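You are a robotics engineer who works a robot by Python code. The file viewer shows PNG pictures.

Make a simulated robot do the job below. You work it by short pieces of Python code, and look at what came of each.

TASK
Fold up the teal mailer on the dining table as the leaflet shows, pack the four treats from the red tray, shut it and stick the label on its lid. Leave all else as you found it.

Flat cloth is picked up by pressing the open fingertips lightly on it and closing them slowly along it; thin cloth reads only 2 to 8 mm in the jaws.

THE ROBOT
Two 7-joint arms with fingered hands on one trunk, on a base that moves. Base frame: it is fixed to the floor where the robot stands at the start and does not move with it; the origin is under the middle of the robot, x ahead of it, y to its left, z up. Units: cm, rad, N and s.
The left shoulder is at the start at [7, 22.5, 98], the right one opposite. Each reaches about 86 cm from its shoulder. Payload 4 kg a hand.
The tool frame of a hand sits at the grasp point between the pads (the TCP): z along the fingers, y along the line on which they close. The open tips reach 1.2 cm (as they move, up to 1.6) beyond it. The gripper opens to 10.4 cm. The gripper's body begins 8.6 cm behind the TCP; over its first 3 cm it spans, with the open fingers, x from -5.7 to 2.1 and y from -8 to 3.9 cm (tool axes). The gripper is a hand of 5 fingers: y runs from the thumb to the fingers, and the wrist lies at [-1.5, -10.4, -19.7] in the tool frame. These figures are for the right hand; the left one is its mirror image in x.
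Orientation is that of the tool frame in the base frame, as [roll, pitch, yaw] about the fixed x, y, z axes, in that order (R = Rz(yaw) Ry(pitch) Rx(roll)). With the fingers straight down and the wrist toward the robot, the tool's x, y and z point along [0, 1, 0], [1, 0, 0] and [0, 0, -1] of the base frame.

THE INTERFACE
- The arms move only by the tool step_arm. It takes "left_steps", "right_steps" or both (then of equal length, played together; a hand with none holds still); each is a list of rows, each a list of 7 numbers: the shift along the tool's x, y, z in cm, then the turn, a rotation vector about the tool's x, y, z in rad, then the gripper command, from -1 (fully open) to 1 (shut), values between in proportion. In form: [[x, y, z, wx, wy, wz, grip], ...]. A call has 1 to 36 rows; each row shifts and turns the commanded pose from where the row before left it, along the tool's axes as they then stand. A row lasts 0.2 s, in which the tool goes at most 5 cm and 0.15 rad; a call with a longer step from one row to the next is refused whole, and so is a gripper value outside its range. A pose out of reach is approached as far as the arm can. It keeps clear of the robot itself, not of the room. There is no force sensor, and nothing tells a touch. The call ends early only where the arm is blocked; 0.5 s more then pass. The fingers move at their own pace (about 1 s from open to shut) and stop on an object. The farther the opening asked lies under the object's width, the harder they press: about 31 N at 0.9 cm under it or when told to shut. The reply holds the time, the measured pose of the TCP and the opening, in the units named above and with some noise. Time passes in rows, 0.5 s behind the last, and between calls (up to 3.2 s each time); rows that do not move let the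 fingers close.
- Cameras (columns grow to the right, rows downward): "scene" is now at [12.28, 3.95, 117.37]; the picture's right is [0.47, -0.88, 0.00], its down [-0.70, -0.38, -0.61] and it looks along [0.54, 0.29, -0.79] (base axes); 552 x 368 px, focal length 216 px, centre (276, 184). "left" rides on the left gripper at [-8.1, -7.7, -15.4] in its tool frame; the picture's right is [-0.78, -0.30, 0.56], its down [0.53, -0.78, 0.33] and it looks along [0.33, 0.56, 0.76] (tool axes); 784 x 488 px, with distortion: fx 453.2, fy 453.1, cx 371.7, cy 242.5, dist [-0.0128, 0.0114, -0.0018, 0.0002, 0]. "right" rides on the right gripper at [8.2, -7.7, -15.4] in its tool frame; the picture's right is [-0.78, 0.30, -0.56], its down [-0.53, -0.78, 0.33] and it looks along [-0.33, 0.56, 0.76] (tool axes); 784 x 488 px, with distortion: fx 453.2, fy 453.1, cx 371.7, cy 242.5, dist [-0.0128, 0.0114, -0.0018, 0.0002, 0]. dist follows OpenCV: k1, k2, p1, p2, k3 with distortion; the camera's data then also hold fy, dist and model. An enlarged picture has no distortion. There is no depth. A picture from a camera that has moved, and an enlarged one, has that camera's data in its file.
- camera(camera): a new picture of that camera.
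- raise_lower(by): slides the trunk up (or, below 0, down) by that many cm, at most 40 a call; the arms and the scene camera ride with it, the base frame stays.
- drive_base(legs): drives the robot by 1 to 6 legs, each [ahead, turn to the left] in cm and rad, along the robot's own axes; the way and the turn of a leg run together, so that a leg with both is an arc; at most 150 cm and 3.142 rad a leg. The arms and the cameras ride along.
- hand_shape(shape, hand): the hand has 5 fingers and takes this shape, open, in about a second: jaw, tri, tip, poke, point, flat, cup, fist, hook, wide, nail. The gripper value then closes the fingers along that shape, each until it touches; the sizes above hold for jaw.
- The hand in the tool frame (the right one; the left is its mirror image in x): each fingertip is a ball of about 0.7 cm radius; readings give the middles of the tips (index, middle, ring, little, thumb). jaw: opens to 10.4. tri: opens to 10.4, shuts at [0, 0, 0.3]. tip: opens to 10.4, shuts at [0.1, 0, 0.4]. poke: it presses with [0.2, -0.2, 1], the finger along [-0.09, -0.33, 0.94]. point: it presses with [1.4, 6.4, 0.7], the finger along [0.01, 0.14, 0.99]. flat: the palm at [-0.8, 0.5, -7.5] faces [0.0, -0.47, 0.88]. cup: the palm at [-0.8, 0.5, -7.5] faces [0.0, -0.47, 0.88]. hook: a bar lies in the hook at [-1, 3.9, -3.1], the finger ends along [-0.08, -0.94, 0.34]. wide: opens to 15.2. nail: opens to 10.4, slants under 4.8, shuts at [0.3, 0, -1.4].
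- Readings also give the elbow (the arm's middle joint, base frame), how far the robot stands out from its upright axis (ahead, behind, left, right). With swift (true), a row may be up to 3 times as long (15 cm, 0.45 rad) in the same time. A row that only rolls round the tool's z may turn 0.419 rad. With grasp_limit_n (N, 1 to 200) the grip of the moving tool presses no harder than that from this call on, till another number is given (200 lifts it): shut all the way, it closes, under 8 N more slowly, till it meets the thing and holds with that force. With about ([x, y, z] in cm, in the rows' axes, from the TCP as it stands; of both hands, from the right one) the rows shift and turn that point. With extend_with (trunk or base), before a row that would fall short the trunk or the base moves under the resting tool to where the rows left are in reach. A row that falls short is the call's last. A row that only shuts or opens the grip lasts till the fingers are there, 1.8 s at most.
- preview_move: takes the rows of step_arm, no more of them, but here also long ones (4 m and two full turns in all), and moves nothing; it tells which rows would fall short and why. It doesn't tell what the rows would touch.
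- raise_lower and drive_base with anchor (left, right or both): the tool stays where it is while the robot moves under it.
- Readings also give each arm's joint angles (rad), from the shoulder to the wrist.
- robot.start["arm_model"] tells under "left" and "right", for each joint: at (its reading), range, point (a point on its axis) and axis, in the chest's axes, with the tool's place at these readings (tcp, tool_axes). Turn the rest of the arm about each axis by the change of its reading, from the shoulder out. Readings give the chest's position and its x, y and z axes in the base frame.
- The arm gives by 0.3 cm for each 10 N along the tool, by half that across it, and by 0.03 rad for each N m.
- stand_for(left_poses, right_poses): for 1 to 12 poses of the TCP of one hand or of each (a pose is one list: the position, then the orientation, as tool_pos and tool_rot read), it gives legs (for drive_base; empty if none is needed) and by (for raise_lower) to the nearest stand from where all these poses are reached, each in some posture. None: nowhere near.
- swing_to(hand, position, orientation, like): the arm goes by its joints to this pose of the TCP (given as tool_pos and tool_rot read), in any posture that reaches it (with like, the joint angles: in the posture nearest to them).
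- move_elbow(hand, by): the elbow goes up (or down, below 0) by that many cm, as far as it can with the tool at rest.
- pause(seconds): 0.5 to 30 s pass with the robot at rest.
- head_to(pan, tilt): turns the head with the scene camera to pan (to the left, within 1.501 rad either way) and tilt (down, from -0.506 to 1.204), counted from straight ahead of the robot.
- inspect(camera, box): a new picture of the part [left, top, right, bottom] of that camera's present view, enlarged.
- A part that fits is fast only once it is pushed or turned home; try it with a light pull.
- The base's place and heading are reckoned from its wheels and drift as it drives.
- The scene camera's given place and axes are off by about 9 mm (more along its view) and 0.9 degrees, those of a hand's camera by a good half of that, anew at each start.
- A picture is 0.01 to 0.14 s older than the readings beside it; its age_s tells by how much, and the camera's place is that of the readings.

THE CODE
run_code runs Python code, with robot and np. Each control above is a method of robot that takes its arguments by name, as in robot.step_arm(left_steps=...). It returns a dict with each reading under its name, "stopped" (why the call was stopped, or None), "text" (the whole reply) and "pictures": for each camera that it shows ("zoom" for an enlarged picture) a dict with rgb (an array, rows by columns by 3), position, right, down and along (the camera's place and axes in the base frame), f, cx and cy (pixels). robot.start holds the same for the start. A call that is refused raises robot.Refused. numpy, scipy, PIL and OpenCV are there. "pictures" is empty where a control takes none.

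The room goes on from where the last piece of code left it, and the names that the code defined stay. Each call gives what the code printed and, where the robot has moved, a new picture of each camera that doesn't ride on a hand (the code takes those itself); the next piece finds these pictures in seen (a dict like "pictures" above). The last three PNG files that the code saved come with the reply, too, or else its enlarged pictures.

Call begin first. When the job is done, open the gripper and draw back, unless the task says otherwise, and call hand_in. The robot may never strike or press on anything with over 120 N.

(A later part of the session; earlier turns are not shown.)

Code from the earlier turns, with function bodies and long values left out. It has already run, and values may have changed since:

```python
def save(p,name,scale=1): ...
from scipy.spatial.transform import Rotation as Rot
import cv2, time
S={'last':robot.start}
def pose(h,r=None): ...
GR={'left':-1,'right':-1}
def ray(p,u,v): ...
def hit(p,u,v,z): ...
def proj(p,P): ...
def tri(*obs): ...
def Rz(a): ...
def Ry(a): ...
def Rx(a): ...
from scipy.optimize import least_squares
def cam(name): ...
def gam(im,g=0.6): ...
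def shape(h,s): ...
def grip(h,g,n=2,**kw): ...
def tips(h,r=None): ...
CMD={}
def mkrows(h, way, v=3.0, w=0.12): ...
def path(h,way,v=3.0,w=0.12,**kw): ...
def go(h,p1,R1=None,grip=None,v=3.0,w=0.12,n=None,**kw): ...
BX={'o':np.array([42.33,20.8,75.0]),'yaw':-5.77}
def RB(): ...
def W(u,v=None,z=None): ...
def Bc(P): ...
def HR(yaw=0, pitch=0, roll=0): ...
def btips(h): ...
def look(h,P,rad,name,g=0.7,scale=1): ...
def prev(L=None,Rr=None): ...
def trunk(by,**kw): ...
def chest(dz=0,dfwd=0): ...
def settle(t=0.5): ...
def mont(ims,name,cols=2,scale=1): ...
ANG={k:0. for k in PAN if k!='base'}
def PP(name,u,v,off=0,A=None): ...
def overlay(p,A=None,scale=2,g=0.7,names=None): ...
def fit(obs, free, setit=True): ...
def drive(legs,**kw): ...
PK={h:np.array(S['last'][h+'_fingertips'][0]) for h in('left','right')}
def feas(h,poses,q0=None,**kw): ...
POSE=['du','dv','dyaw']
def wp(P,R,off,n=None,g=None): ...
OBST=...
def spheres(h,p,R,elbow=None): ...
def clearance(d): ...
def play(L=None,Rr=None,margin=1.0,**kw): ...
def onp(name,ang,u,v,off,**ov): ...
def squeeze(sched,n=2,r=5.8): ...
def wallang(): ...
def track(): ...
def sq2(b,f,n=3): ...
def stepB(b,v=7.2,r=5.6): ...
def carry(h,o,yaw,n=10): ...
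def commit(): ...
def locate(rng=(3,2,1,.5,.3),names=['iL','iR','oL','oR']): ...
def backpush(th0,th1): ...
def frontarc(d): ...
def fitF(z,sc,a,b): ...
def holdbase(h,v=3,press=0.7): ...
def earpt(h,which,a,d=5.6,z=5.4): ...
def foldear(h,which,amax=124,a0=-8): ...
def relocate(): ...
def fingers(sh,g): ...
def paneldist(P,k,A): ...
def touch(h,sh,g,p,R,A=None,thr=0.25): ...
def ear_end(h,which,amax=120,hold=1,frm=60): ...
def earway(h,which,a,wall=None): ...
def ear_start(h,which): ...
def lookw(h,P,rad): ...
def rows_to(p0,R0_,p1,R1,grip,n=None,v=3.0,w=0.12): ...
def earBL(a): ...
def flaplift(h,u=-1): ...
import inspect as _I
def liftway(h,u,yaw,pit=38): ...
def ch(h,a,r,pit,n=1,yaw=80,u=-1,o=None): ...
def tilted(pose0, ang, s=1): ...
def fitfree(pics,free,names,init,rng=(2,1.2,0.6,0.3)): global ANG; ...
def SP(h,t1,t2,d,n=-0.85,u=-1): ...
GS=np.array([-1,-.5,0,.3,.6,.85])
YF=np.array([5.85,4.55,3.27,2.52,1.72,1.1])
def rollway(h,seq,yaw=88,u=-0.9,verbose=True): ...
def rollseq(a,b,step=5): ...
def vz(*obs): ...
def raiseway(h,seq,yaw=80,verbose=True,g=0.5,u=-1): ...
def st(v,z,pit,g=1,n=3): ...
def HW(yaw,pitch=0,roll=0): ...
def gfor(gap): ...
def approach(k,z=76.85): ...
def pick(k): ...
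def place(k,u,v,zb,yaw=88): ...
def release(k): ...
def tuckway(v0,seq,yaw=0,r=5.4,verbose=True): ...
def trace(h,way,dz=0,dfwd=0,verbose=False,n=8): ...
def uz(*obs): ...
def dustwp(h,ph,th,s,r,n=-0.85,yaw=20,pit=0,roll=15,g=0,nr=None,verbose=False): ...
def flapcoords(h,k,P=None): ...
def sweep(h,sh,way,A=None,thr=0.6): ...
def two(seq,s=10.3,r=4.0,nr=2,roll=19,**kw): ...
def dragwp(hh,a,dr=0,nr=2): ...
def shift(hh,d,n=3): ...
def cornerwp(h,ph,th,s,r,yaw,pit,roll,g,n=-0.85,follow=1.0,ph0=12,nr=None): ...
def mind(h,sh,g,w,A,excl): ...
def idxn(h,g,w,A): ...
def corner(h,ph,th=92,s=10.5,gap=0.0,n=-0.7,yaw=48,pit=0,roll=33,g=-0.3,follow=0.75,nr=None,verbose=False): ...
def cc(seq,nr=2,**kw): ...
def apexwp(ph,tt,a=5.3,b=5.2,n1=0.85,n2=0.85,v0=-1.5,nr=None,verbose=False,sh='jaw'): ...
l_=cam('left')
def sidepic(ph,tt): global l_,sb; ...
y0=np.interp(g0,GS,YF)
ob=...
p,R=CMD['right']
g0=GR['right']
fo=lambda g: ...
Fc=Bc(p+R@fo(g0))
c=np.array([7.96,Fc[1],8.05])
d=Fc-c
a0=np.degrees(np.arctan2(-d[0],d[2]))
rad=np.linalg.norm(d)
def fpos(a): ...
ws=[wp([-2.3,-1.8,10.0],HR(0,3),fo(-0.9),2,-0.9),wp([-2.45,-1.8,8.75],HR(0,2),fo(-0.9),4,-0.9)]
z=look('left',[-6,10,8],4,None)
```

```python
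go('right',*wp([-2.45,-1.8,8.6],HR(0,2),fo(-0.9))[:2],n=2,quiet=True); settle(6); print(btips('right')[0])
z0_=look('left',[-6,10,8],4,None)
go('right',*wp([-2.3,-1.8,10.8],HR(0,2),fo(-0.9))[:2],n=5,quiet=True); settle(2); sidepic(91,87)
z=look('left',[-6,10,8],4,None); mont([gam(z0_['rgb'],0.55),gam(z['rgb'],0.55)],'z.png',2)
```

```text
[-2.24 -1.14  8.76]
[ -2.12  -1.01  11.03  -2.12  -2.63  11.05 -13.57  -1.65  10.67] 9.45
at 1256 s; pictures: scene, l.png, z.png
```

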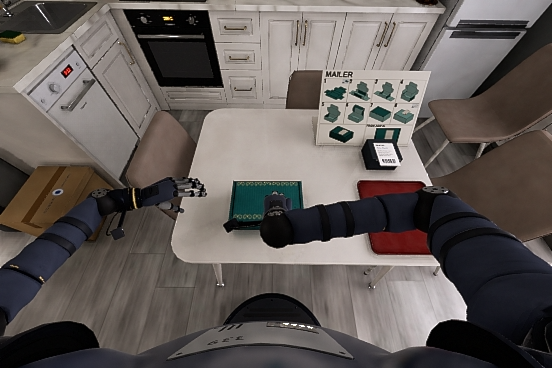

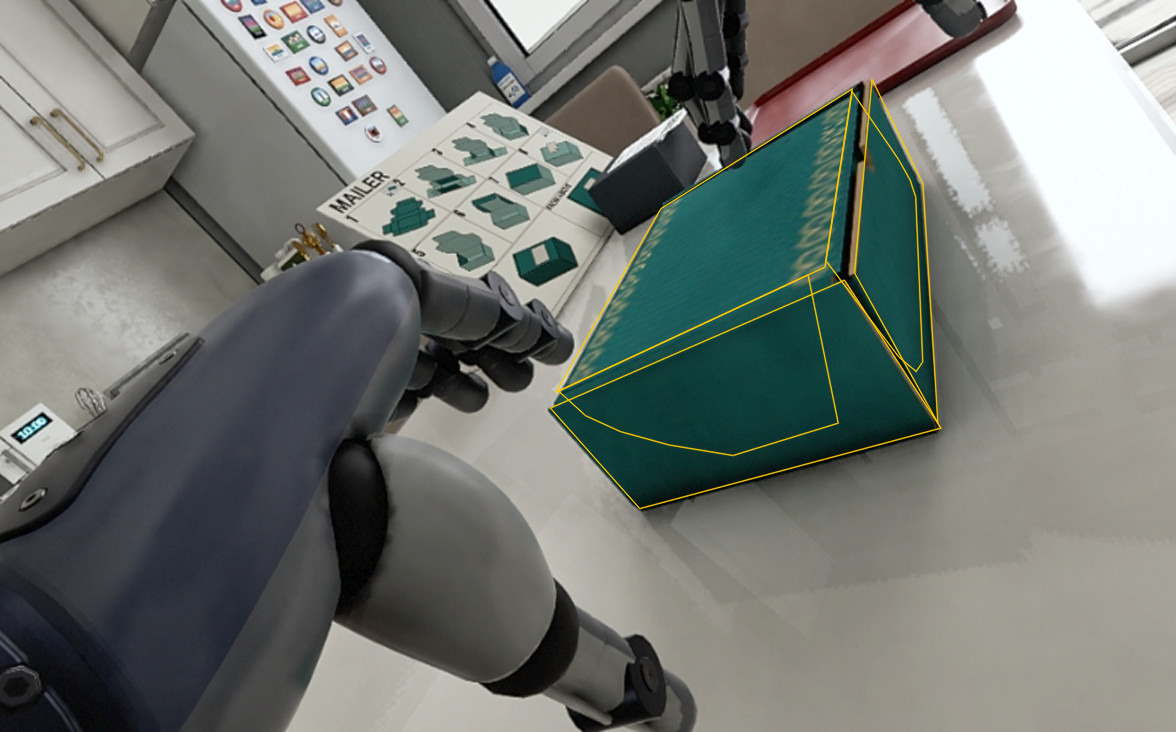

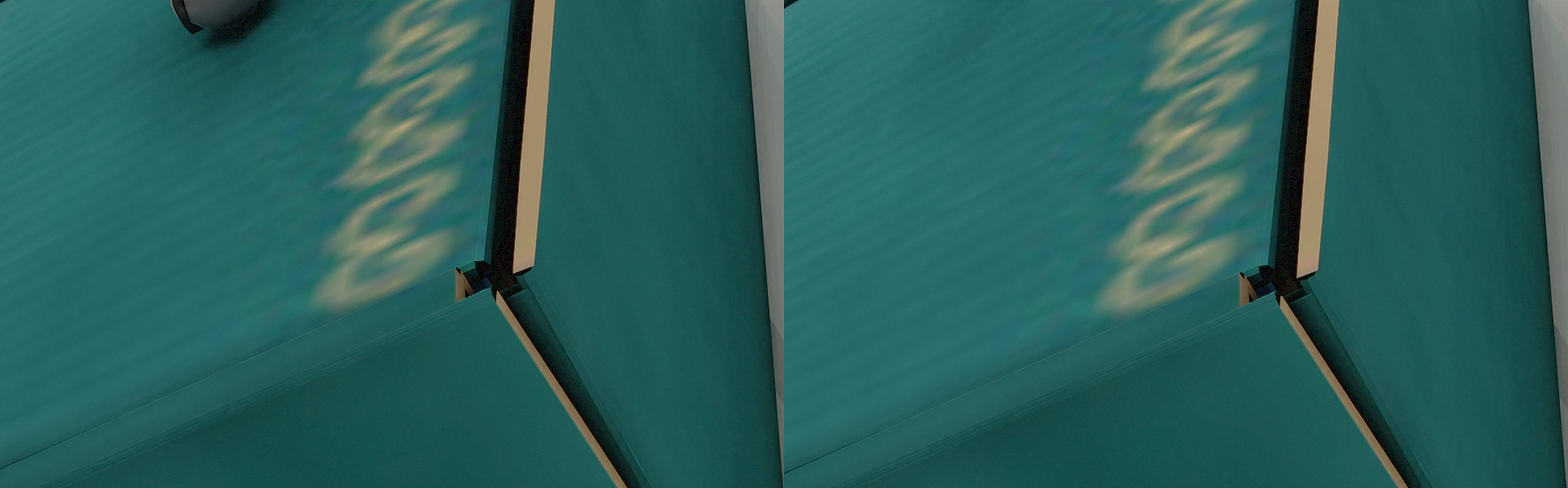

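```python
ANG.update(lid=91.5,tuck=87,dL=88,dR=88)
path('right',[(W(-7,-6,18),HR(0,10)),(np.array([40,-14,96.]),HW(-15,30),-0.3),(np.array([46,-24,90.]),HW(-5,45))],quiet=True); settle()
r_=cam('right'); zr=lookw('right',[60,-25.5,82],8); zs=lookw('scene',[61,-25.5,81],9)
save(gam(r_['rgb'],0.8),'r0.png'); save(gam(zr['rgb'],0.7),'r.png',1.5); save(gam(zs['rgb'],0.7),'s.png',1.6)
print(S['last']['right_joint angles'])
```

```text
[0.908, 1.26, -1.824, 1.567, -1.192, -0.834, 2.723]
at 1261 s; pictures: scene, r0.png, r.png, s.png
```

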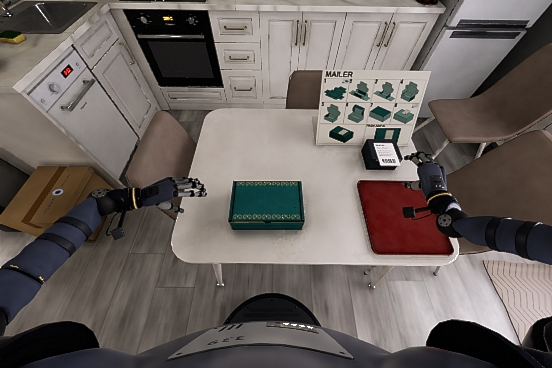

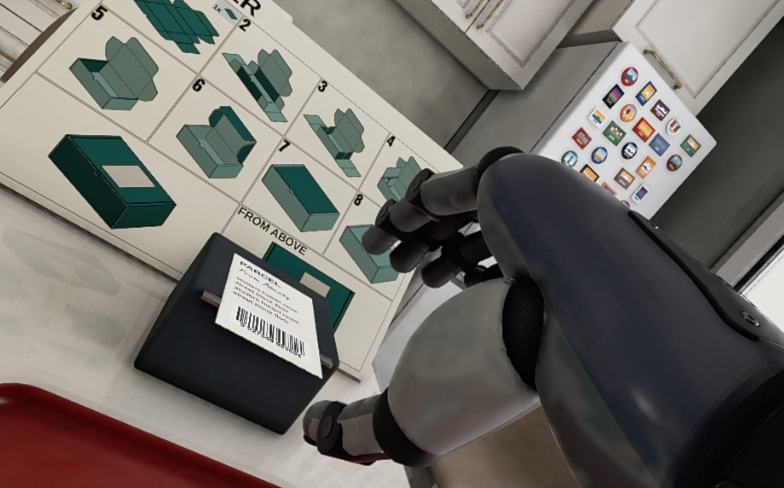

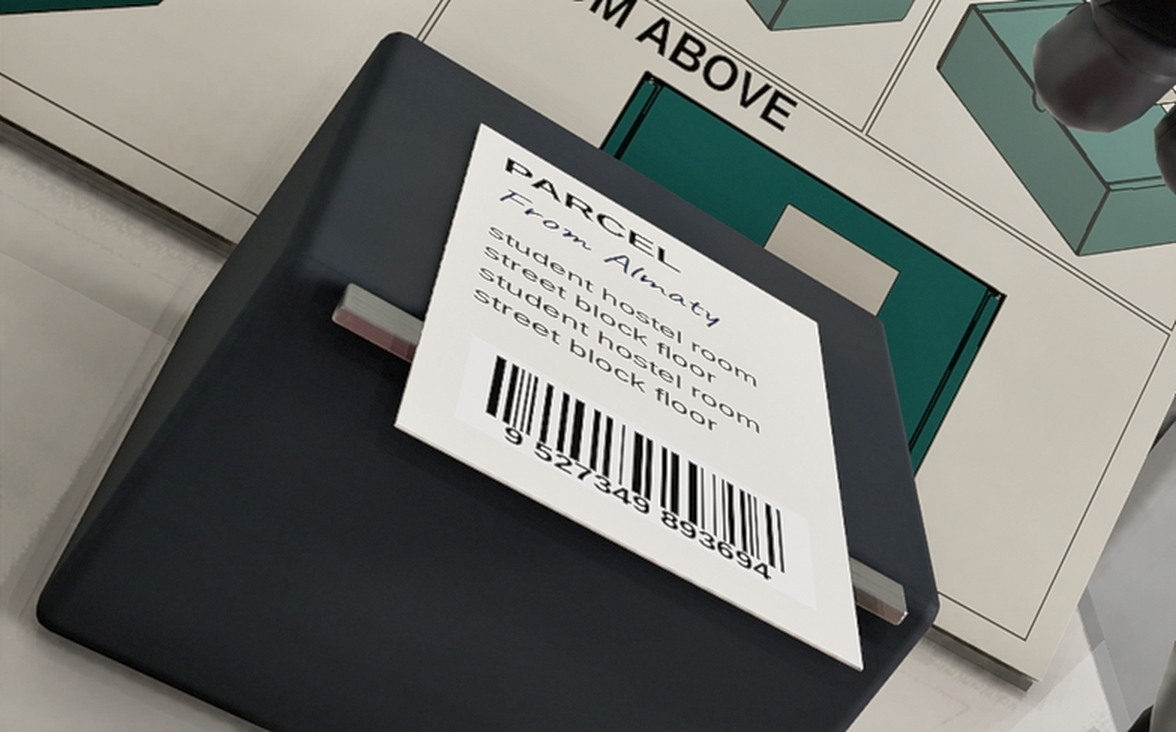

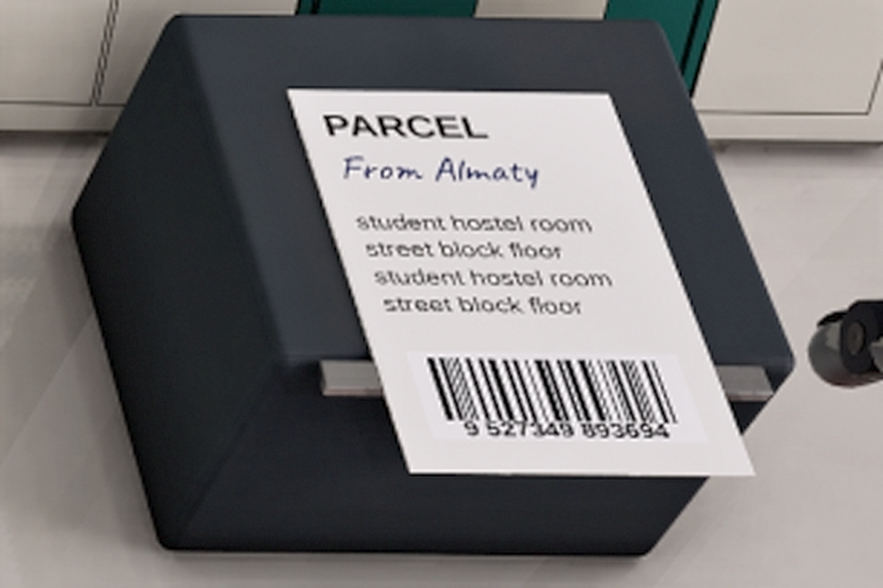

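```python
def tr2(a,b): return tri((zr,(a[0]+.5)/1.5-.5,(a[1]+.5)/1.5-.5),(zs,(b[0]+.5)/1.6-.5,(b[1]+.5)/1.6-.5))
LC=[]
for nm,a,b in [('far-left',(481,124),(288,89)),('far-right',(817,324),(610,94)),('near-right',(862,668),(755,475)),('near-left',(396,425),(411,472)),('plate near-left',(338,306),(324,390)),('plate near-right',(906,613),(773,393)),('body bottom-left',(40,620),(160,548))]:
    X,e=tr2(a,b); print(nm,X,np.round(e[0],2)); LC.append(X)
LC=np.array(LC); LCc=LC[:4].mean(0); ax=(LC[0]+LC[1]-LC[2]-LC[3])/2; print(LCc,np.linalg.norm(ax),np.degrees(np.arctan2(ax[1],ax[0])),np.linalg.norm(LC[2]-LC[3]))
print(S['last']['robot x, y, heading'],S['last']['stands out'])
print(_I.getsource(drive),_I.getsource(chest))
```

```text
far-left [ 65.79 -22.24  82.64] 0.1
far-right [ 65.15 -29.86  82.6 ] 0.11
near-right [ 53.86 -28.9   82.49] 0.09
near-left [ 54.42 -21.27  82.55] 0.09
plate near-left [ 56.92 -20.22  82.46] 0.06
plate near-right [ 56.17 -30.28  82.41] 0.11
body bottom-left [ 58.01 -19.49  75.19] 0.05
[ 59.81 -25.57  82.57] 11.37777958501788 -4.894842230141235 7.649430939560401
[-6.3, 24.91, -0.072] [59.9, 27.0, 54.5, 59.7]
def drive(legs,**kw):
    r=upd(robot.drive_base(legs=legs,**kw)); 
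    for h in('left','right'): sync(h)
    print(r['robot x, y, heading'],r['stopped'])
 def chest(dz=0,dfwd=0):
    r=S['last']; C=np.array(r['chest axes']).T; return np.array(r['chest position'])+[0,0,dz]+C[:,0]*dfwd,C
at 1261 s; pictures: none, as the robot has not moved
```

```python
lyaw=-4.9; ld=np.array([np.cos(np.radians(lyaw)),np.sin(np.radians(lyaw)),0]); Lnear=np.r_[((LC[2]+LC[3])/2)[:2],82.65]
Pp=Lnear+1.2*ld; Rp=HW(lyaw,63); offp=np.array([-0.1,0,0.35])
pp=Pp-Rp@offp
seqW=[(pp-6*ld,Rp),(pp,Rp),(pp-9*ld+[0,0,1],Rp),(pp-11*ld+[0,0,9],Rp),(W(-8,-25,17),HR(0,65)),(W(-5,0,16),HR(0,70)),(W(-4.4,0,11),HR(0,72))]
for dz in (-12,-18):
    print('dz',dz); feas('right',seqW,dz=dz)
P,r=spheres('right',pp,Rp); print(np.round(P[-5:],1),r[-5:])
```

```text
dz -12
   r [ 0.35  1.15 -1.07  1.44 -1.57 -0.91  2.83] err 0.0 margin 0.17 elbow [-34.85 -53.63  27.58]
   r [ 0.55  1.03 -1.16  1.24 -1.61 -0.82  2.9 ] err 0.0 margin 0.1 elbow [-30.6  -51.51  25.89]
   r [ 0.19  1.22 -0.94  1.56 -1.56 -0.93  2.79] err 0.0 margin 0.21 elbow [-37.35 -54.6   28.84]
   r [ 0.01  1.45 -0.74  1.83 -1.38 -0.93  2.7 ] err 0.0 margin 0.3 elbow [-39.4  -56.79  35.96]
   r [-0.26  1.09 -0.82  2.37 -1.48 -1.2   1.92] err 0.0 margin 0.14 elbow [-43.92 -52.87  25.05]
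   r [ 0.05  0.24 -1.16  1.96 -1.67 -1.16  1.48] err 0.0 margin 0.55 elbow [-38.52 -30.11   8.88]
   r [ 0.09  0.25 -1.21  1.77 -1.75 -1.24  1.69] err 0.0 margin 0.65 elbow [-37.39 -30.49   9.06]
dz -18
   r [ 0.3   1.27 -0.93  1.62 -1.46 -0.82  2.73] err 0.0 margin 0.27 elbow [-36.51 -55.26  24.92]
   r [ 0.42  1.11 -0.87  1.43 -1.56 -0.65  2.77] err 0.0 margin 0.23 elbow [-33.26 -53.06  21.18]
   r [ 0.    1.32 -0.66  1.73 -1.46 -0.83  2.7 ] err 0.0 margin 0.3 elbow [-39.3  -55.87  25.95]
   r [ 0.2   1.61 -0.89  1.96 -1.24 -0.93  2.68] err 0.0 margin 0.33 elbow [-39.66 -57.24  35.44]
   r [-0.22  1.2  -0.78  2.51 -1.33 -1.24  1.8 ] err 3.2 margin 0.0 elbow [-42.43 -54.47  22.04]
   r [ 0.07  0.19 -1.13  2.12 -1.57 -1.12  1.26] err 0.0 margin 0.39 elbow [-38.   -28.73   2.7 ]
   r [ 0.08  0.24 -1.16  1.96 -1.68 -1.17  1.49] err 0.0 margin 0.55 elbow [-37.64 -30.15   2.97]
[[ 45.9 -23.3  84.4]
 [ 39.4 -25.2  83.7]
 [ 32.7 -24.6  82.5]
 [ 37.  -14.7  82.6]
 [ 38.3 -19.1  83.2]] [1.5 4.2 4.8 3.  1.5]
at 1261 s; pictures: none, as the robot has not moved
```

```python
trunk(-14,anchor='both')
OBST['tray']=([20,-41,75],[51.5,-11,77.0]); OBST.pop('label',None)
shape('right','tri'); grip('right',0.3,grasp_limit_n=8)
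Pp=Lnear+1.35*ld; Rp=HW(lyaw,62); pp=Pp-Rp@offp
path('right',[(pp-6*ld+[0,0,2],Rp),(pp-4*ld,Rp)],margin=0.3,quiet=True); go('right',pp,Rp,v=1,margin=0.3); settle()
print(tips('right')[[0,1,4]],S['last']['right_joint angles'])
zr=lookw('right',Pp+[2,0,0],6.5); zs=lookw('scene',Pp,7)
save(gam(zr['rgb'],0.7),'r.png',1.5); save(gam(zs['rgb'],0.7),'s.png',1.6)
```

```text
chest [-5.97, 25.03, 114.4] None
r [ 16.64 -46.8    7.77] err [-0.01  0.03 -0.04] rot [ 0.   0.2 -0. ] w 3.6 t 1268.6
[[ 56.82 -24.23  84.78]
 [ 56.71 -26.06  84.79]
 [ 54.22 -24.99  80.26]] [0.96, 1.098, -1.747, 1.306, -1.33, -0.955, 2.885]
at 1269 s; pictures: scene, r.png, s.png
```

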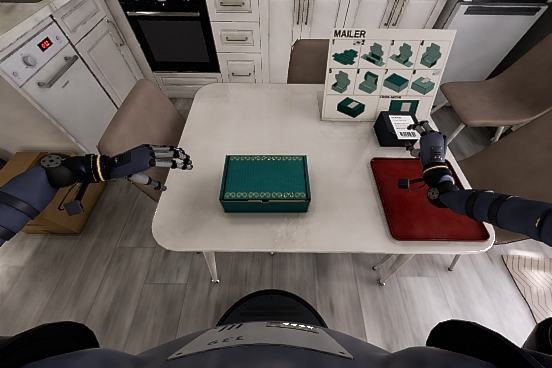

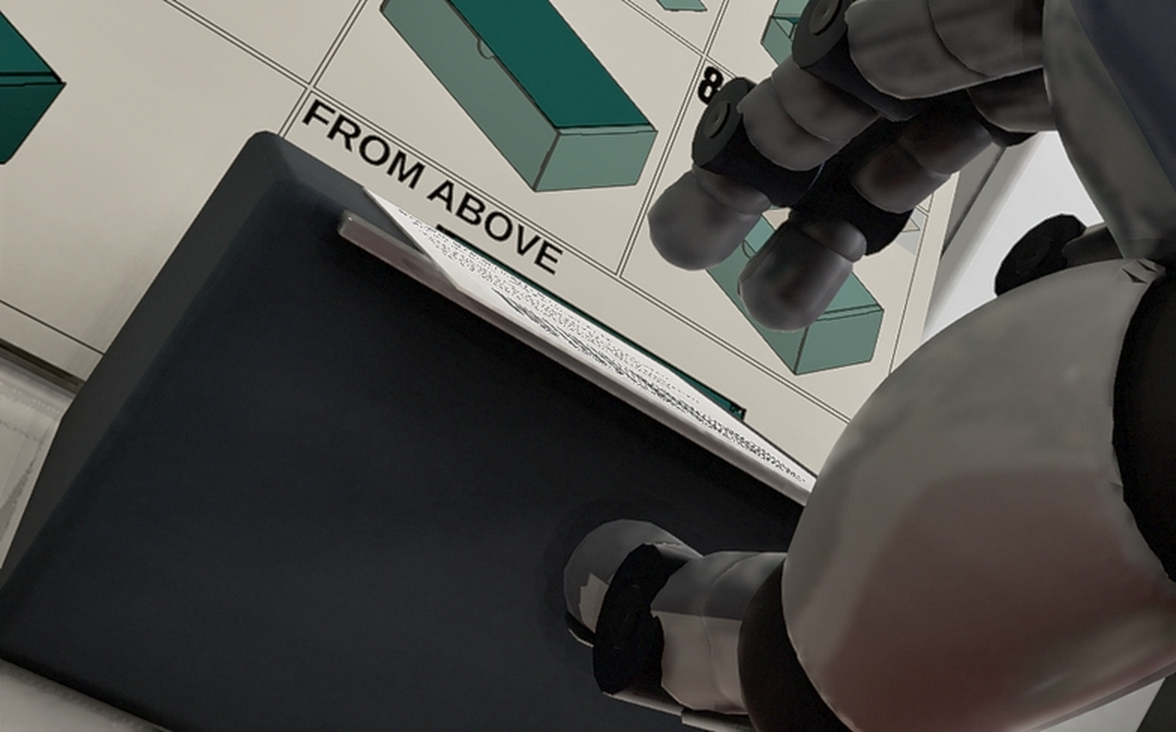

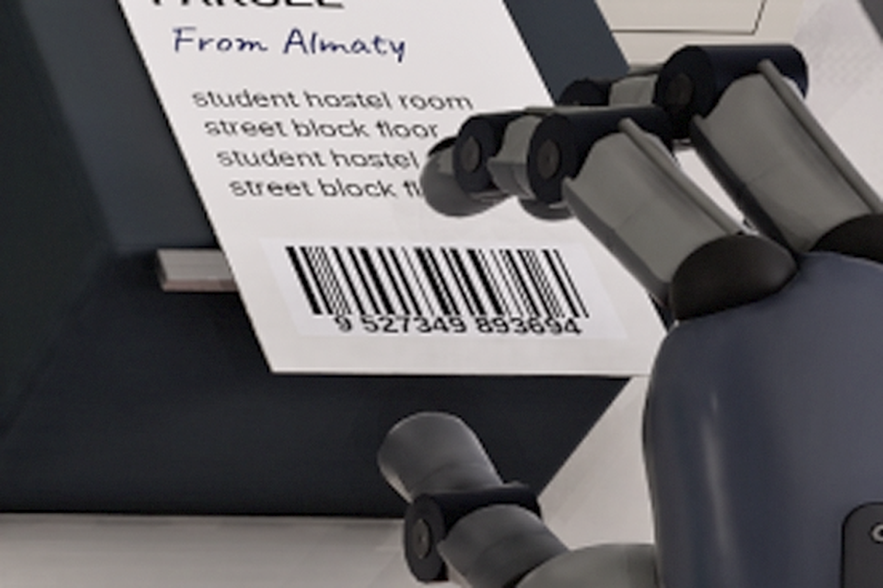

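```python
o_,d_=ray(zr,457/1.5,285/1.5); tt=(54.42-o_[0])/d_[0]; X=o_+tt*d_; print(X)
dzl=X[2]-82.65; print(dzl)
go('right',pp+[0,0,np.clip(dzl,-0.4,0.4)+0.05],Rp,n=2,margin=0.3,quiet=True)
grip('right',0.75,n=2,grasp_limit_n=7); grip('right',1,n=4,grasp_limit_n=7); settle()
print(tips('right')[[0,1,4]],S['last']['right_gripper_width'],pose('right')[0]-CMD['right'][0])
zr=lookw('right',Pp+[2,0,0],6.5); zs=lookw('scene',Pp+[3,0,0],9)
save(gam(zr['rgb'],0.7),'r.png',1.5); save(gam(zs['rgb'],0.7),'s.png',1.6)
```

```text
[ 54.42 -21.22  82.4 ]
-0.25051577528131475
[[ 55.93 -24.33  82.95]
 [ 55.6  -25.86  83.15]
 [ 55.01 -25.08  81.84]] 0.0 [0.01 0.01 0.14]
at 1275 s; pictures: scene, r.png, s.png
```

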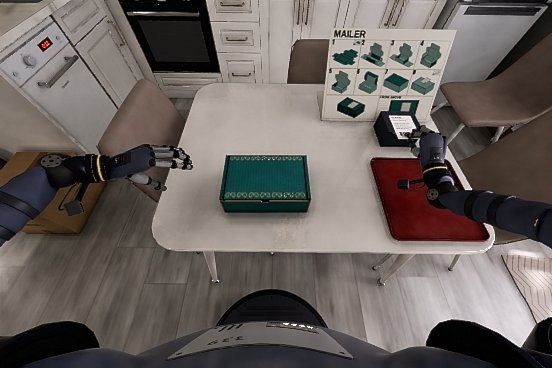

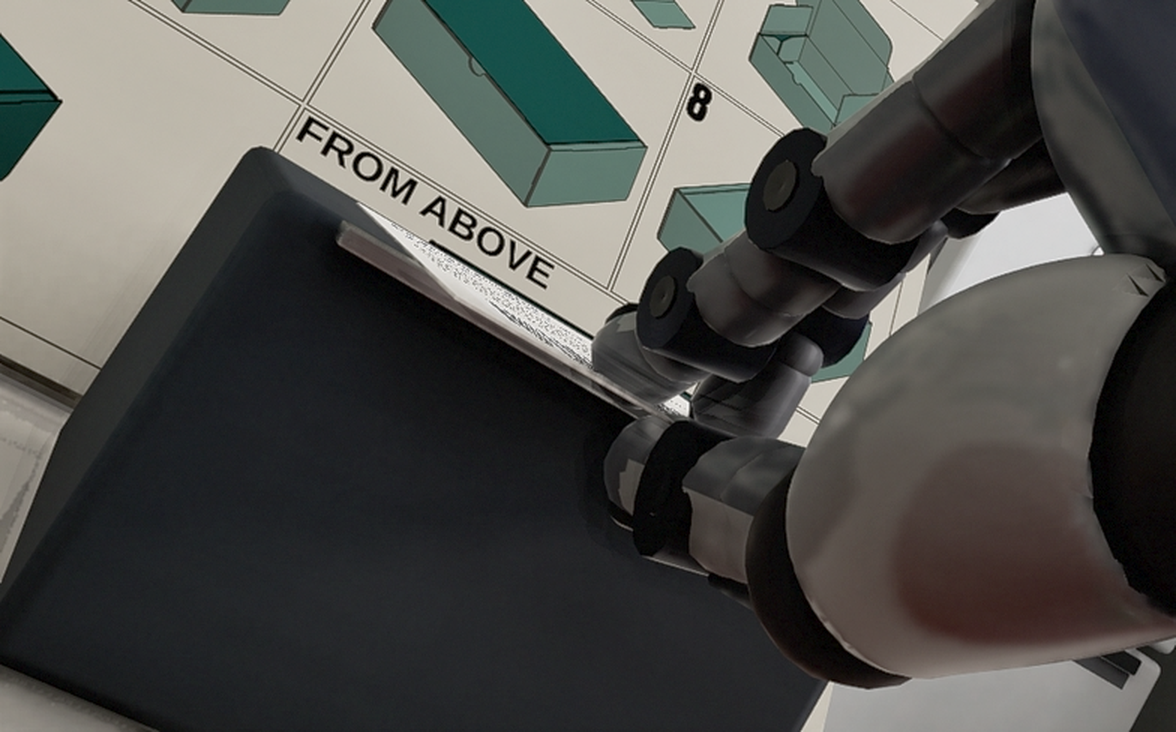

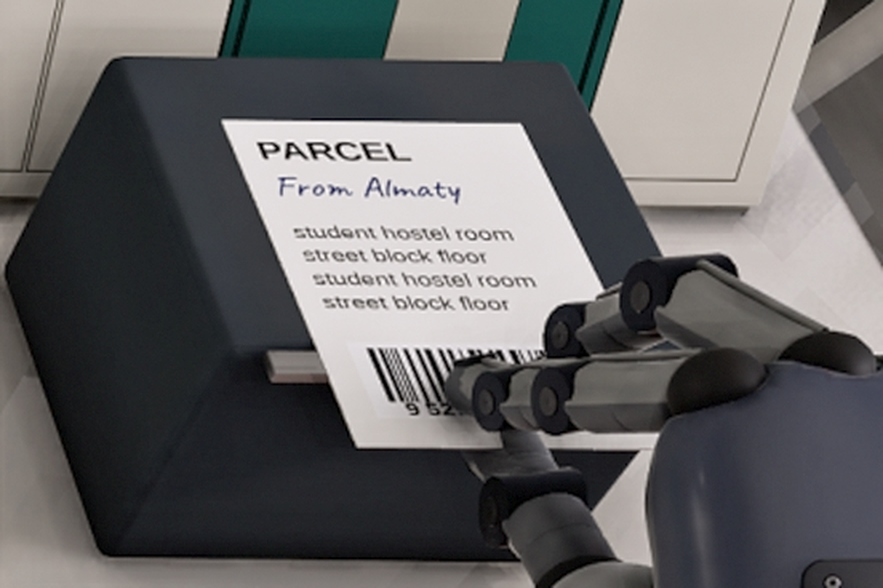

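```python
p,R=CMD['right']; go('right',p-2*ld+[0,0,0.3],R,n=5,margin=0.3); settle()
zr=lookw('right',Pp+[1,0,0],7); zs=lookw('scene',Pp+[3,0,0],9)
save(gam(zr['rgb'],0.7),'r.png',1.2); save(gam(zs['rgb'],0.7),'s.png',1.6); print(tips('right')[[0,1,4]])
```

```text
r [ 14.63 -46.86   7.9 ] err [-0.02 -0.04 -0.01] rot [ 0.1 -0.1 -0.1] w 0.0 t 1276.0
[[ 53.79 -24.12  83.01]
 [ 53.59 -25.87  83.37]
 [ 53.01 -24.96  82.  ]]
at 1277 s; pictures: scene, r.png, s.png
```

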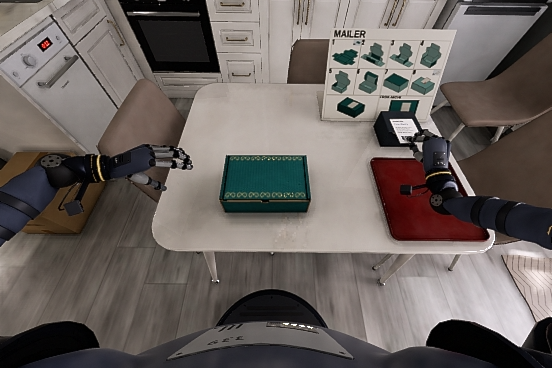

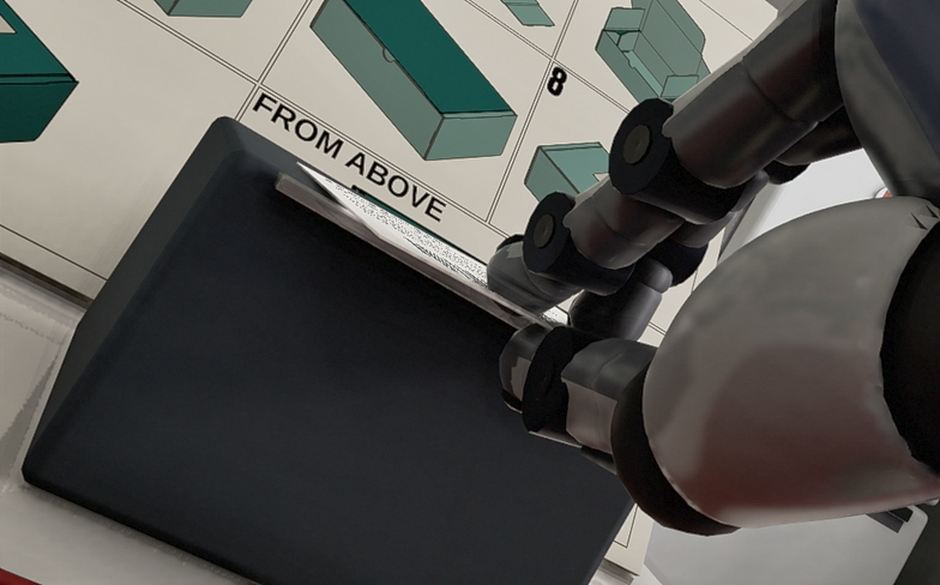

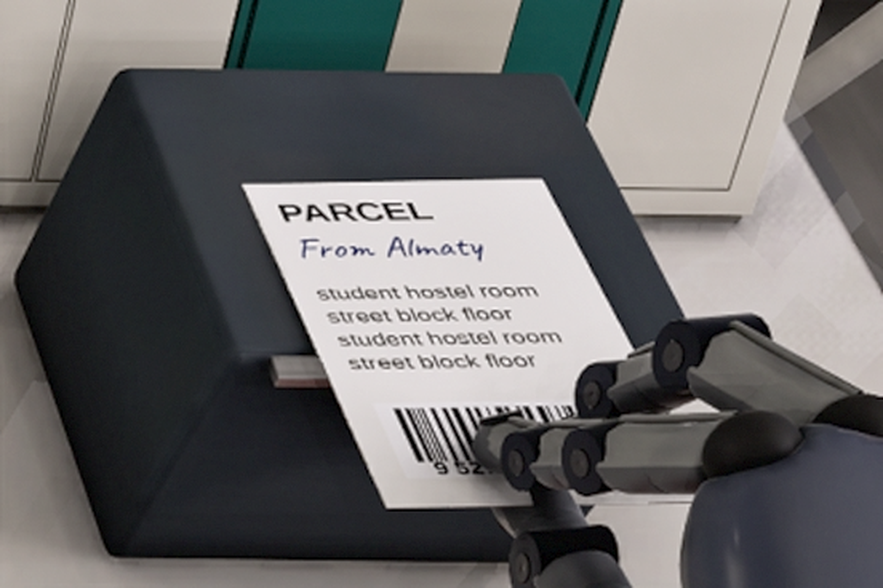

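```python
p,R=CMD['right']
path('right',[(p-1.5*ld+[0,0,2],HW(lyaw,66),None,4),(p-3*ld+[0,0,5],HW(lyaw,72),None,4),(p-4*ld+[0,0,10],HW(lyaw,76),None,4)],margin=0.3); settle()
pc=pose('right')[0]
zr=lookw('right',pc+[4,0,-1],8); zs=lookw('scene',pc+[4,0,-1],10)
save(gam(zr['rgb'],0.7),'r.png',1.2); save(gam(zs['rgb'],0.7),'s.png',1.6); print(tips('right')[[0,1,4]])
```

```text
r [ 10.69 -46.92  17.95] err [ 0.03 -0.13  0.04] rot [-0.1  0.2  0.2] w 0.0 t 1279.3
[[ 49.82 -23.85  93.11]
 [ 49.66 -25.71  93.43]
 [ 49.24 -24.72  92.24]]
at 1280 s; pictures: scene, r.png, s.png
```

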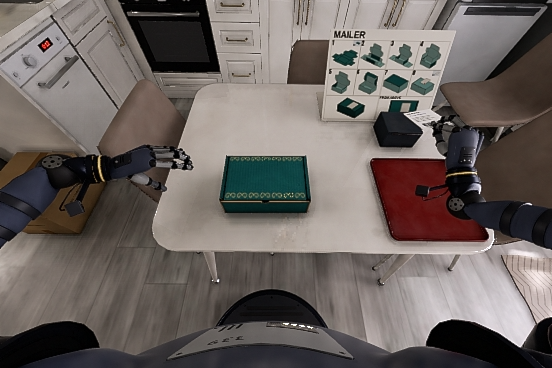

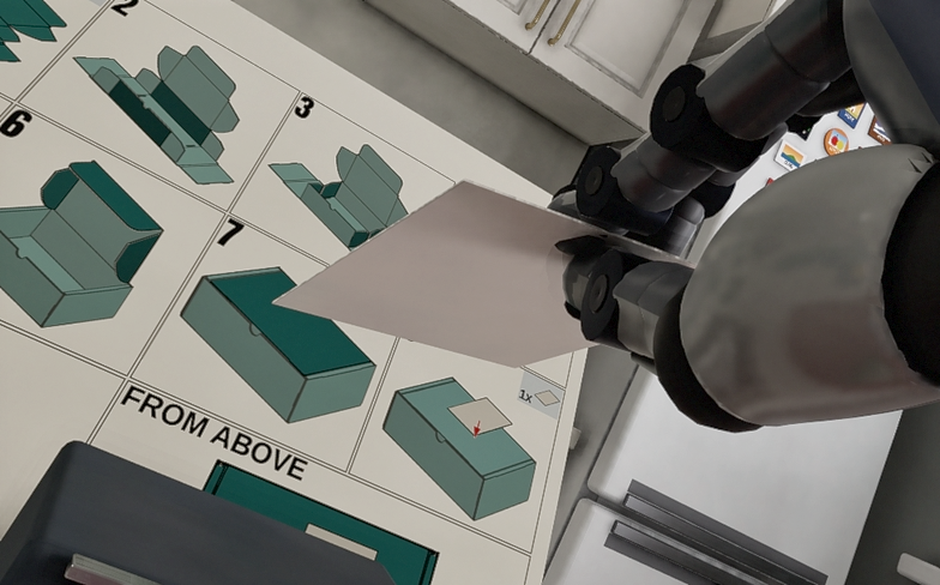

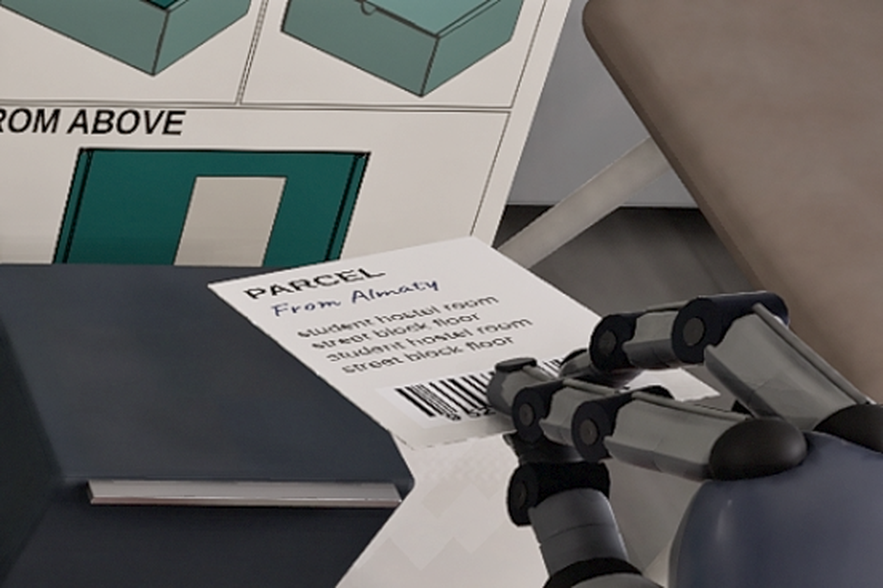

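```python
LK={'fl':[5.69,3.81,0],'fr':[5.69,-3.81,0],'nl':[-5.69,3.81,0],'nr':[-5.69,-3.81,0]}
def fitlabel(ob,x0):
    def f(x):
        R=Rot.from_rotvec(x[3:]).as_matrix()
        return np.concatenate([proj(p,x[:3]+R@np.array(LK[k]))[0]-((np.array([c,r])+.5)/sc-.5) for p,sc,k,c,r in ob])
    s=least_squares(f,x0); R=Rot.from_rotvec(s.x[3:]).as_matrix()
    print('centre',s.x[:3],'box',Bc(s.x[:3]),'roll,pitch,yaw(box)',Rot.from_matrix(RB().T@R).as_euler('xyz',degrees=True).round(1),'res',np.abs(s.fun).max().round(1)); return s.x[:3],R
cL,RL=fitlabel([(zr,1.2,'fl',272,303),(zr,1.2,'fr',519,367),(zr,1.2,'nl',464,181),(zs,1.6,'fl',208,285),(zs,1.6,'fr',473,237),(zs,1.6,'nl',414,450),(zs,1.6,'nr',720,397)],np.r_[pc+[4,0,-1.5],0,0.3,0])
p,R=CMD['right']; LT_p=R.T@(cL-p); LT_R=R.T@RL; print(LT_p,np.round(LT_R,2))
print('tips in label frame',np.round((tips('right')[[0,1,4]]-cL)@RL,2))
```

```text
centre [ 53.84 -25.1   91.3 ] box [ 15.32 -46.97  16.3 ] roll,pitch,yaw(box) [-11.8  17.7   1. ] res 6.7
[-0.15 -0.43  4.92] [[ 0.02  0.98  0.21]
 [-0.06 -0.21  0.98]
 [ 1.   -0.04  0.06]]
tips in label frame [[-4.45  0.88  0.67]
 [-4.58 -1.    0.57]
 [-4.68  0.2  -0.48]]
at 1280 s; pictures: none, as the robot has not moved
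```

```python
ZL=8.07
def labelwp(al,lift=0,ufar=6.14,v=0,nr=None,yaw=0,roll=0):
    RLd=RB()@Rz(yaw)@Ry(al)@Rx(roll); c=W(ufar,v,ZL+lift)-RLd@np.array([5.69,0,0])
    R=RLd@LT_R.T; w=(c-R@LT_p,R,None); return w+(nr,) if nr else w
for al in (16,19,22):
    w=labelwp(al); print(al,Bc(w[0]),touch('right','tri',0.95,w[0],w[1],thr=1.2),Bc(w[0]+w[1]@np.array([-1.5,-10.4,-19.7])))
w=labelwp(20,4.5)
wr=[(W(3,-32,19),HR(0,73)),(W(-2,-14,18),HR(0,72)),w]
feas('right',[x[:2] for x in wr]+[labelwp(20)[:2]]); rows=mkrows('right',wr,v=2.5); print(len(rows),{k:v for k,v in clearance({'right':rows}).items() if v[0]<8},prev(Rr=rows))
print(PK)
```

```text
16 [-4.02  0.23 11.16] ['F:t1.3 0.5', 'lid:t1.7 0.4', 'tuck:t1.7 0.6', 'table:wrist 0.4'] [-25.5    1.64   5.23]
19 [-3.85  0.23 11.69] ['lid:t1.7 1.1'] [-25.61   1.64   6.89]
22 [-3.65  0.23 12.2 ] [] [-25.63   1.64   8.55]
   r [ 0.15  1.23 -0.9   2.13 -1.36 -1.14  2.22] err 0.0 margin 0.39 elbow [-37.83 -54.66  27.41]
   r [-0.02  0.61 -0.88  2.22 -1.52 -1.02  1.61] err 0.0 margin 0.29 elbow [-40.39 -41.78  11.79]
   r [ 0.09  0.13 -1.15  1.88 -1.73 -1.29  1.63] err 0.0 margin 0.53 elbow [-37.4  -26.7    7.01]
   r [ 0.08  0.14 -1.17  1.75 -1.77 -1.34  1.78] err 0.0 margin 0.55 elbow [-37.54 -27.06   7.02]
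21 {'r-tray': (6.1, 0, 14), 'r-table': (7.3, 20, 21)} []
{'left': array([-0.2 ,  0.1 ,  0.24]), 'right': array([ 0.2 , -0.04,  0.29])}
at 1280 s; pictures: scene
```

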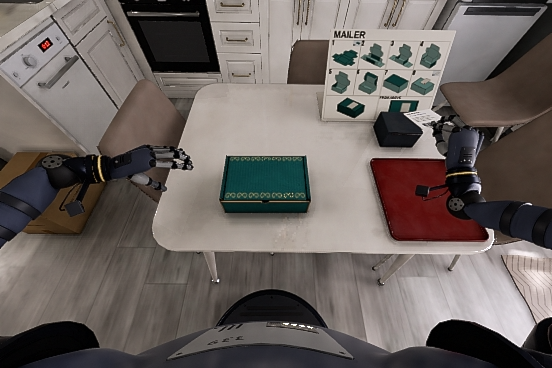

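```python
wr[-1]=labelwp(19,3.5)
path('right',wr,v=2.5,w=0.08,quiet=True)
path('left',[(W(2,22,17),HR(-80,25))],quiet=True); shape('left','poke')
Rpk=HR(-88,20)
path('left',[wp([5.2,12,16],Rpk,PK['left']),wp([5.2,6,15],Rpk,PK['left'])],quiet=True); settle()
zs=look('scene',[0,0,9],16,None); l_=cam('left'); r_=cam('right')
def drawlabel(im,p,c,R,scale,col=(255,0,255)):
    uv=(proj(p,c+np.array([LK[k] for k in('fl','fr','nr','nl')])@R.T)+.5)*scale-.5
    cv2.polylines(im,[np.round(uv*16).astype(np.int32)],True,col,1,cv2.LINE_AA,4); return im
p,R=CMD['right']; cL,RL=p+R@LT_p,R@LT_R
N5=['F','oL','oR','lid']
save(drawlabel(overlay(zs,scale=2,names=N5),zs,cL,RL,2),'s.png'); save(drawlabel(overlay(l_,scale=1.5,names=N5),l_,cL,RL,1.5),'l.png'); save(drawlabel(overlay(r_,scale=1.5,names=N5),r_,cL,RL,1.5),'r.png')
```

```text
at 1290 s; pictures: scene, s.png, l.png, r.png
```

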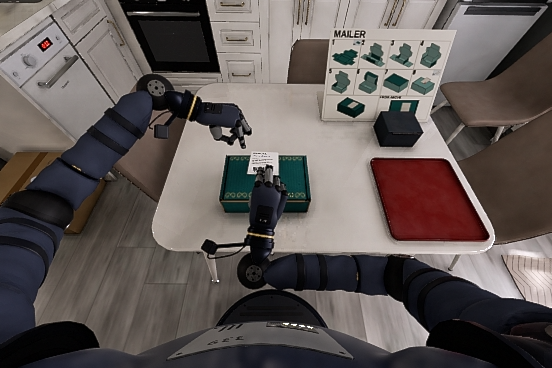

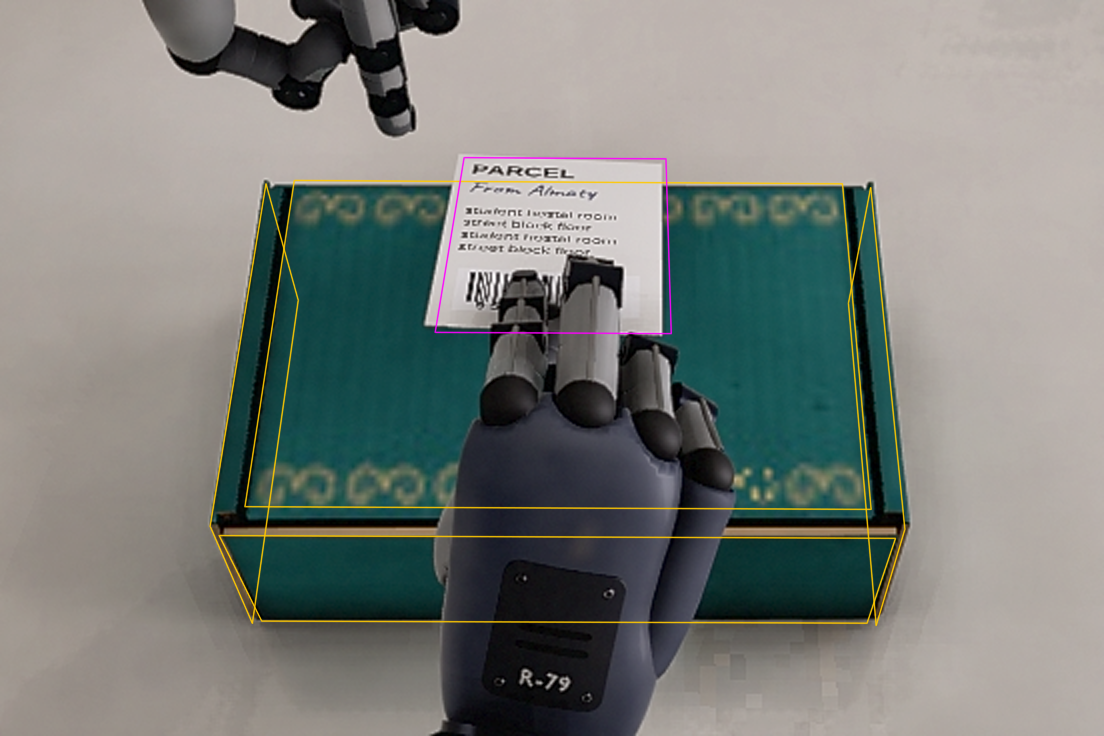

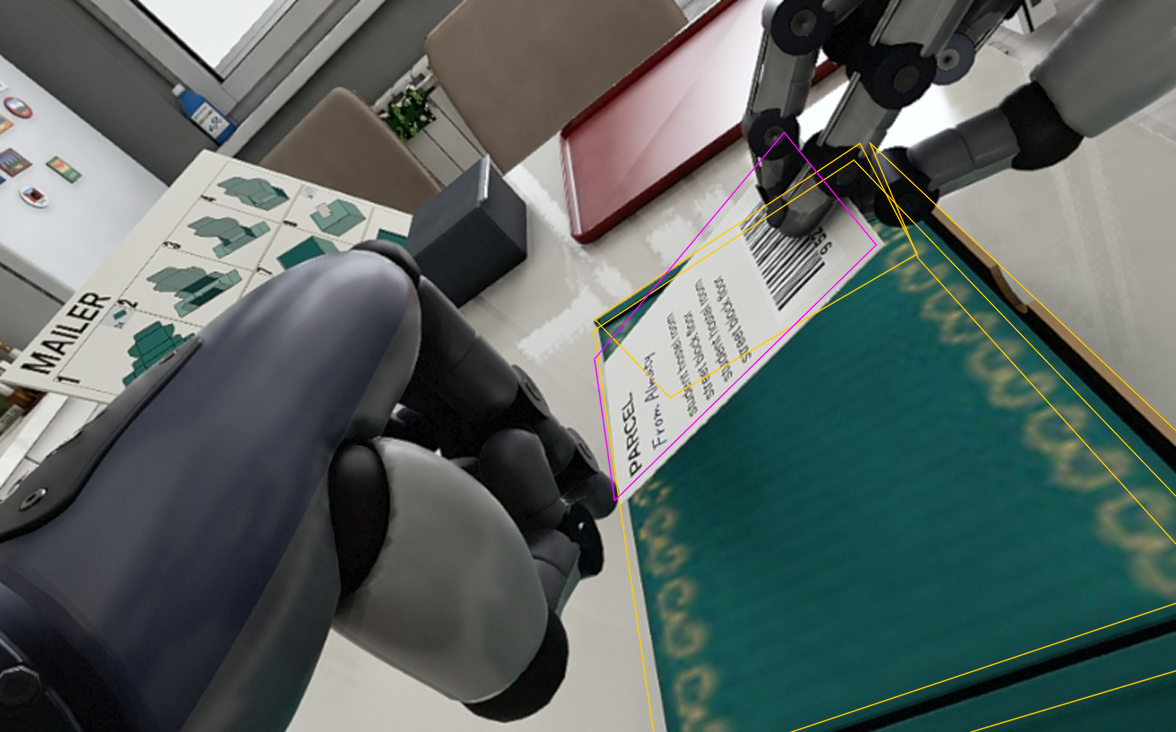

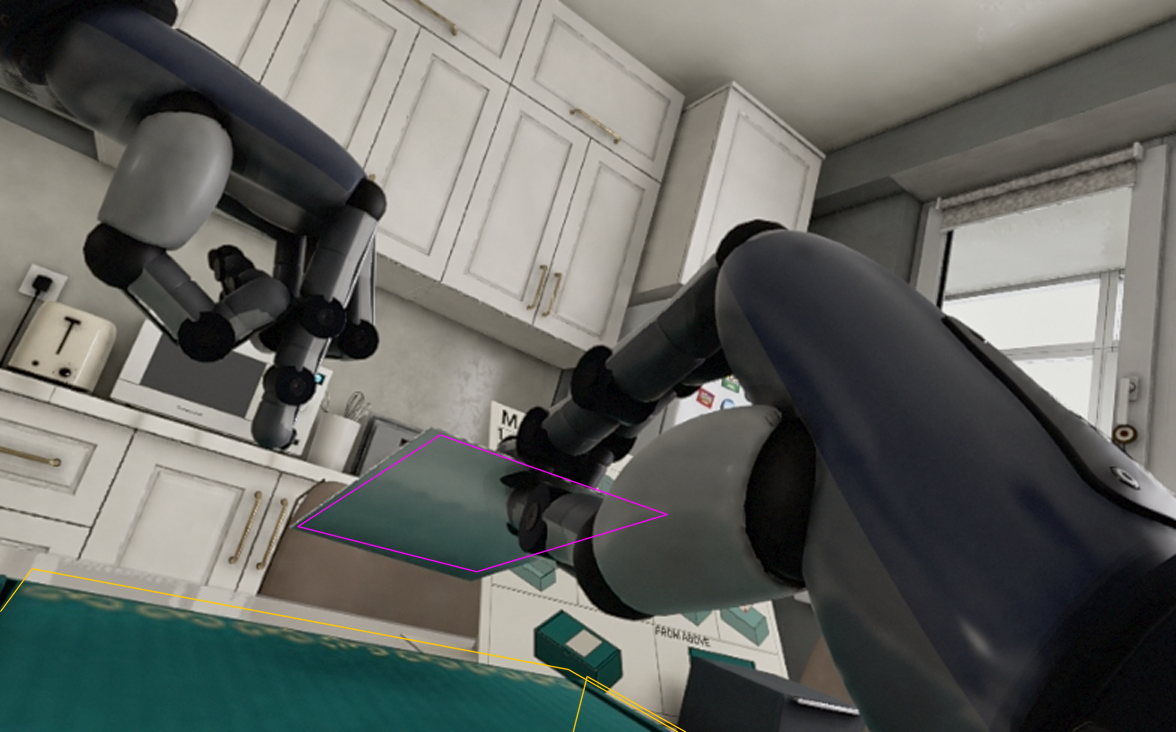

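```python
cL,RL=fitlabel([(zs,2,'fl',459,155),(zs,2,'fr',662,161),(zs,2,'nl',425,325),(zs,2,'nr',660,336),(l_,1.5,'fl',624,505),(l_,1.5,'fr',603,362),(l_,1.5,'nl',884,251),(r_,1.5,'fl',294,526),(r_,1.5,'fr',472,580),(r_,1.5,'nl',430,429)],np.r_[cL,Rot.from_matrix(RL).as_rotvec()])
LT_p=R.T@(cL-p); LT_R=R.T@RL
print('lid back edge',uz((r_,300/1.5,635/1.5),(zs,400/2,186/2)),uz((r_,300/1.5,635/1.5),(l_,645/1.5,600/1.5)))
print('lid front edge',uz((zs,350/2,513/2),(l_,1060/1.5,390/1.5)))
print([Bc(hit(zs,c/2,r/2,82.95)).round(2).tolist() for c,r in [(291,187),(845,187),(248,512),(868,512)]])
print(Bc(r_['position']))
```

```text
centre [42.96 23.13 88.33] box [ 0.64  0.25 13.33] roll,pitch,yaw(box) [ 0.9 19.9 -0.7] res 3.5
lid back edge [8.19 7.46] [7.79 7.55]
lid front edge [-6.94  7.42]
[[7.69, 11.08, 7.95], [7.87, -11.15, 7.95], [-7.21, 10.86, 7.95], [-7.11, -10.94, 7.95]]
[-20.4    9.91  13.54]
at 1290 s; pictures: none, as the robot has not moved
```

```python
ZL=7.9
path('right',[labelwp(19,1.5,6.05,nr=3),labelwp(19,0.35,6.05,nr=3)]); settle()
zr=look('right',[6,0,8.2],5,None); zl=look('left',[5,0,8.2],5,None)
p,R=CMD['right']; cL,RL=p+R@LT_p,R@LT_R
mont([drawlabel(gam(zr['rgb'],0.7).copy(),zr,cL,RL,1),drawlabel(gam(zl['rgb'],0.7).copy(),zl,cL,RL,1)],'m.png',2)
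```

```text
r [-3.81 -0.03 11.93] err [0.04 0.05 0.04] rot [0.1 0.2 0.1] w 0.0 t 1291.1
at 1292 s; pictures: scene, m.png
```

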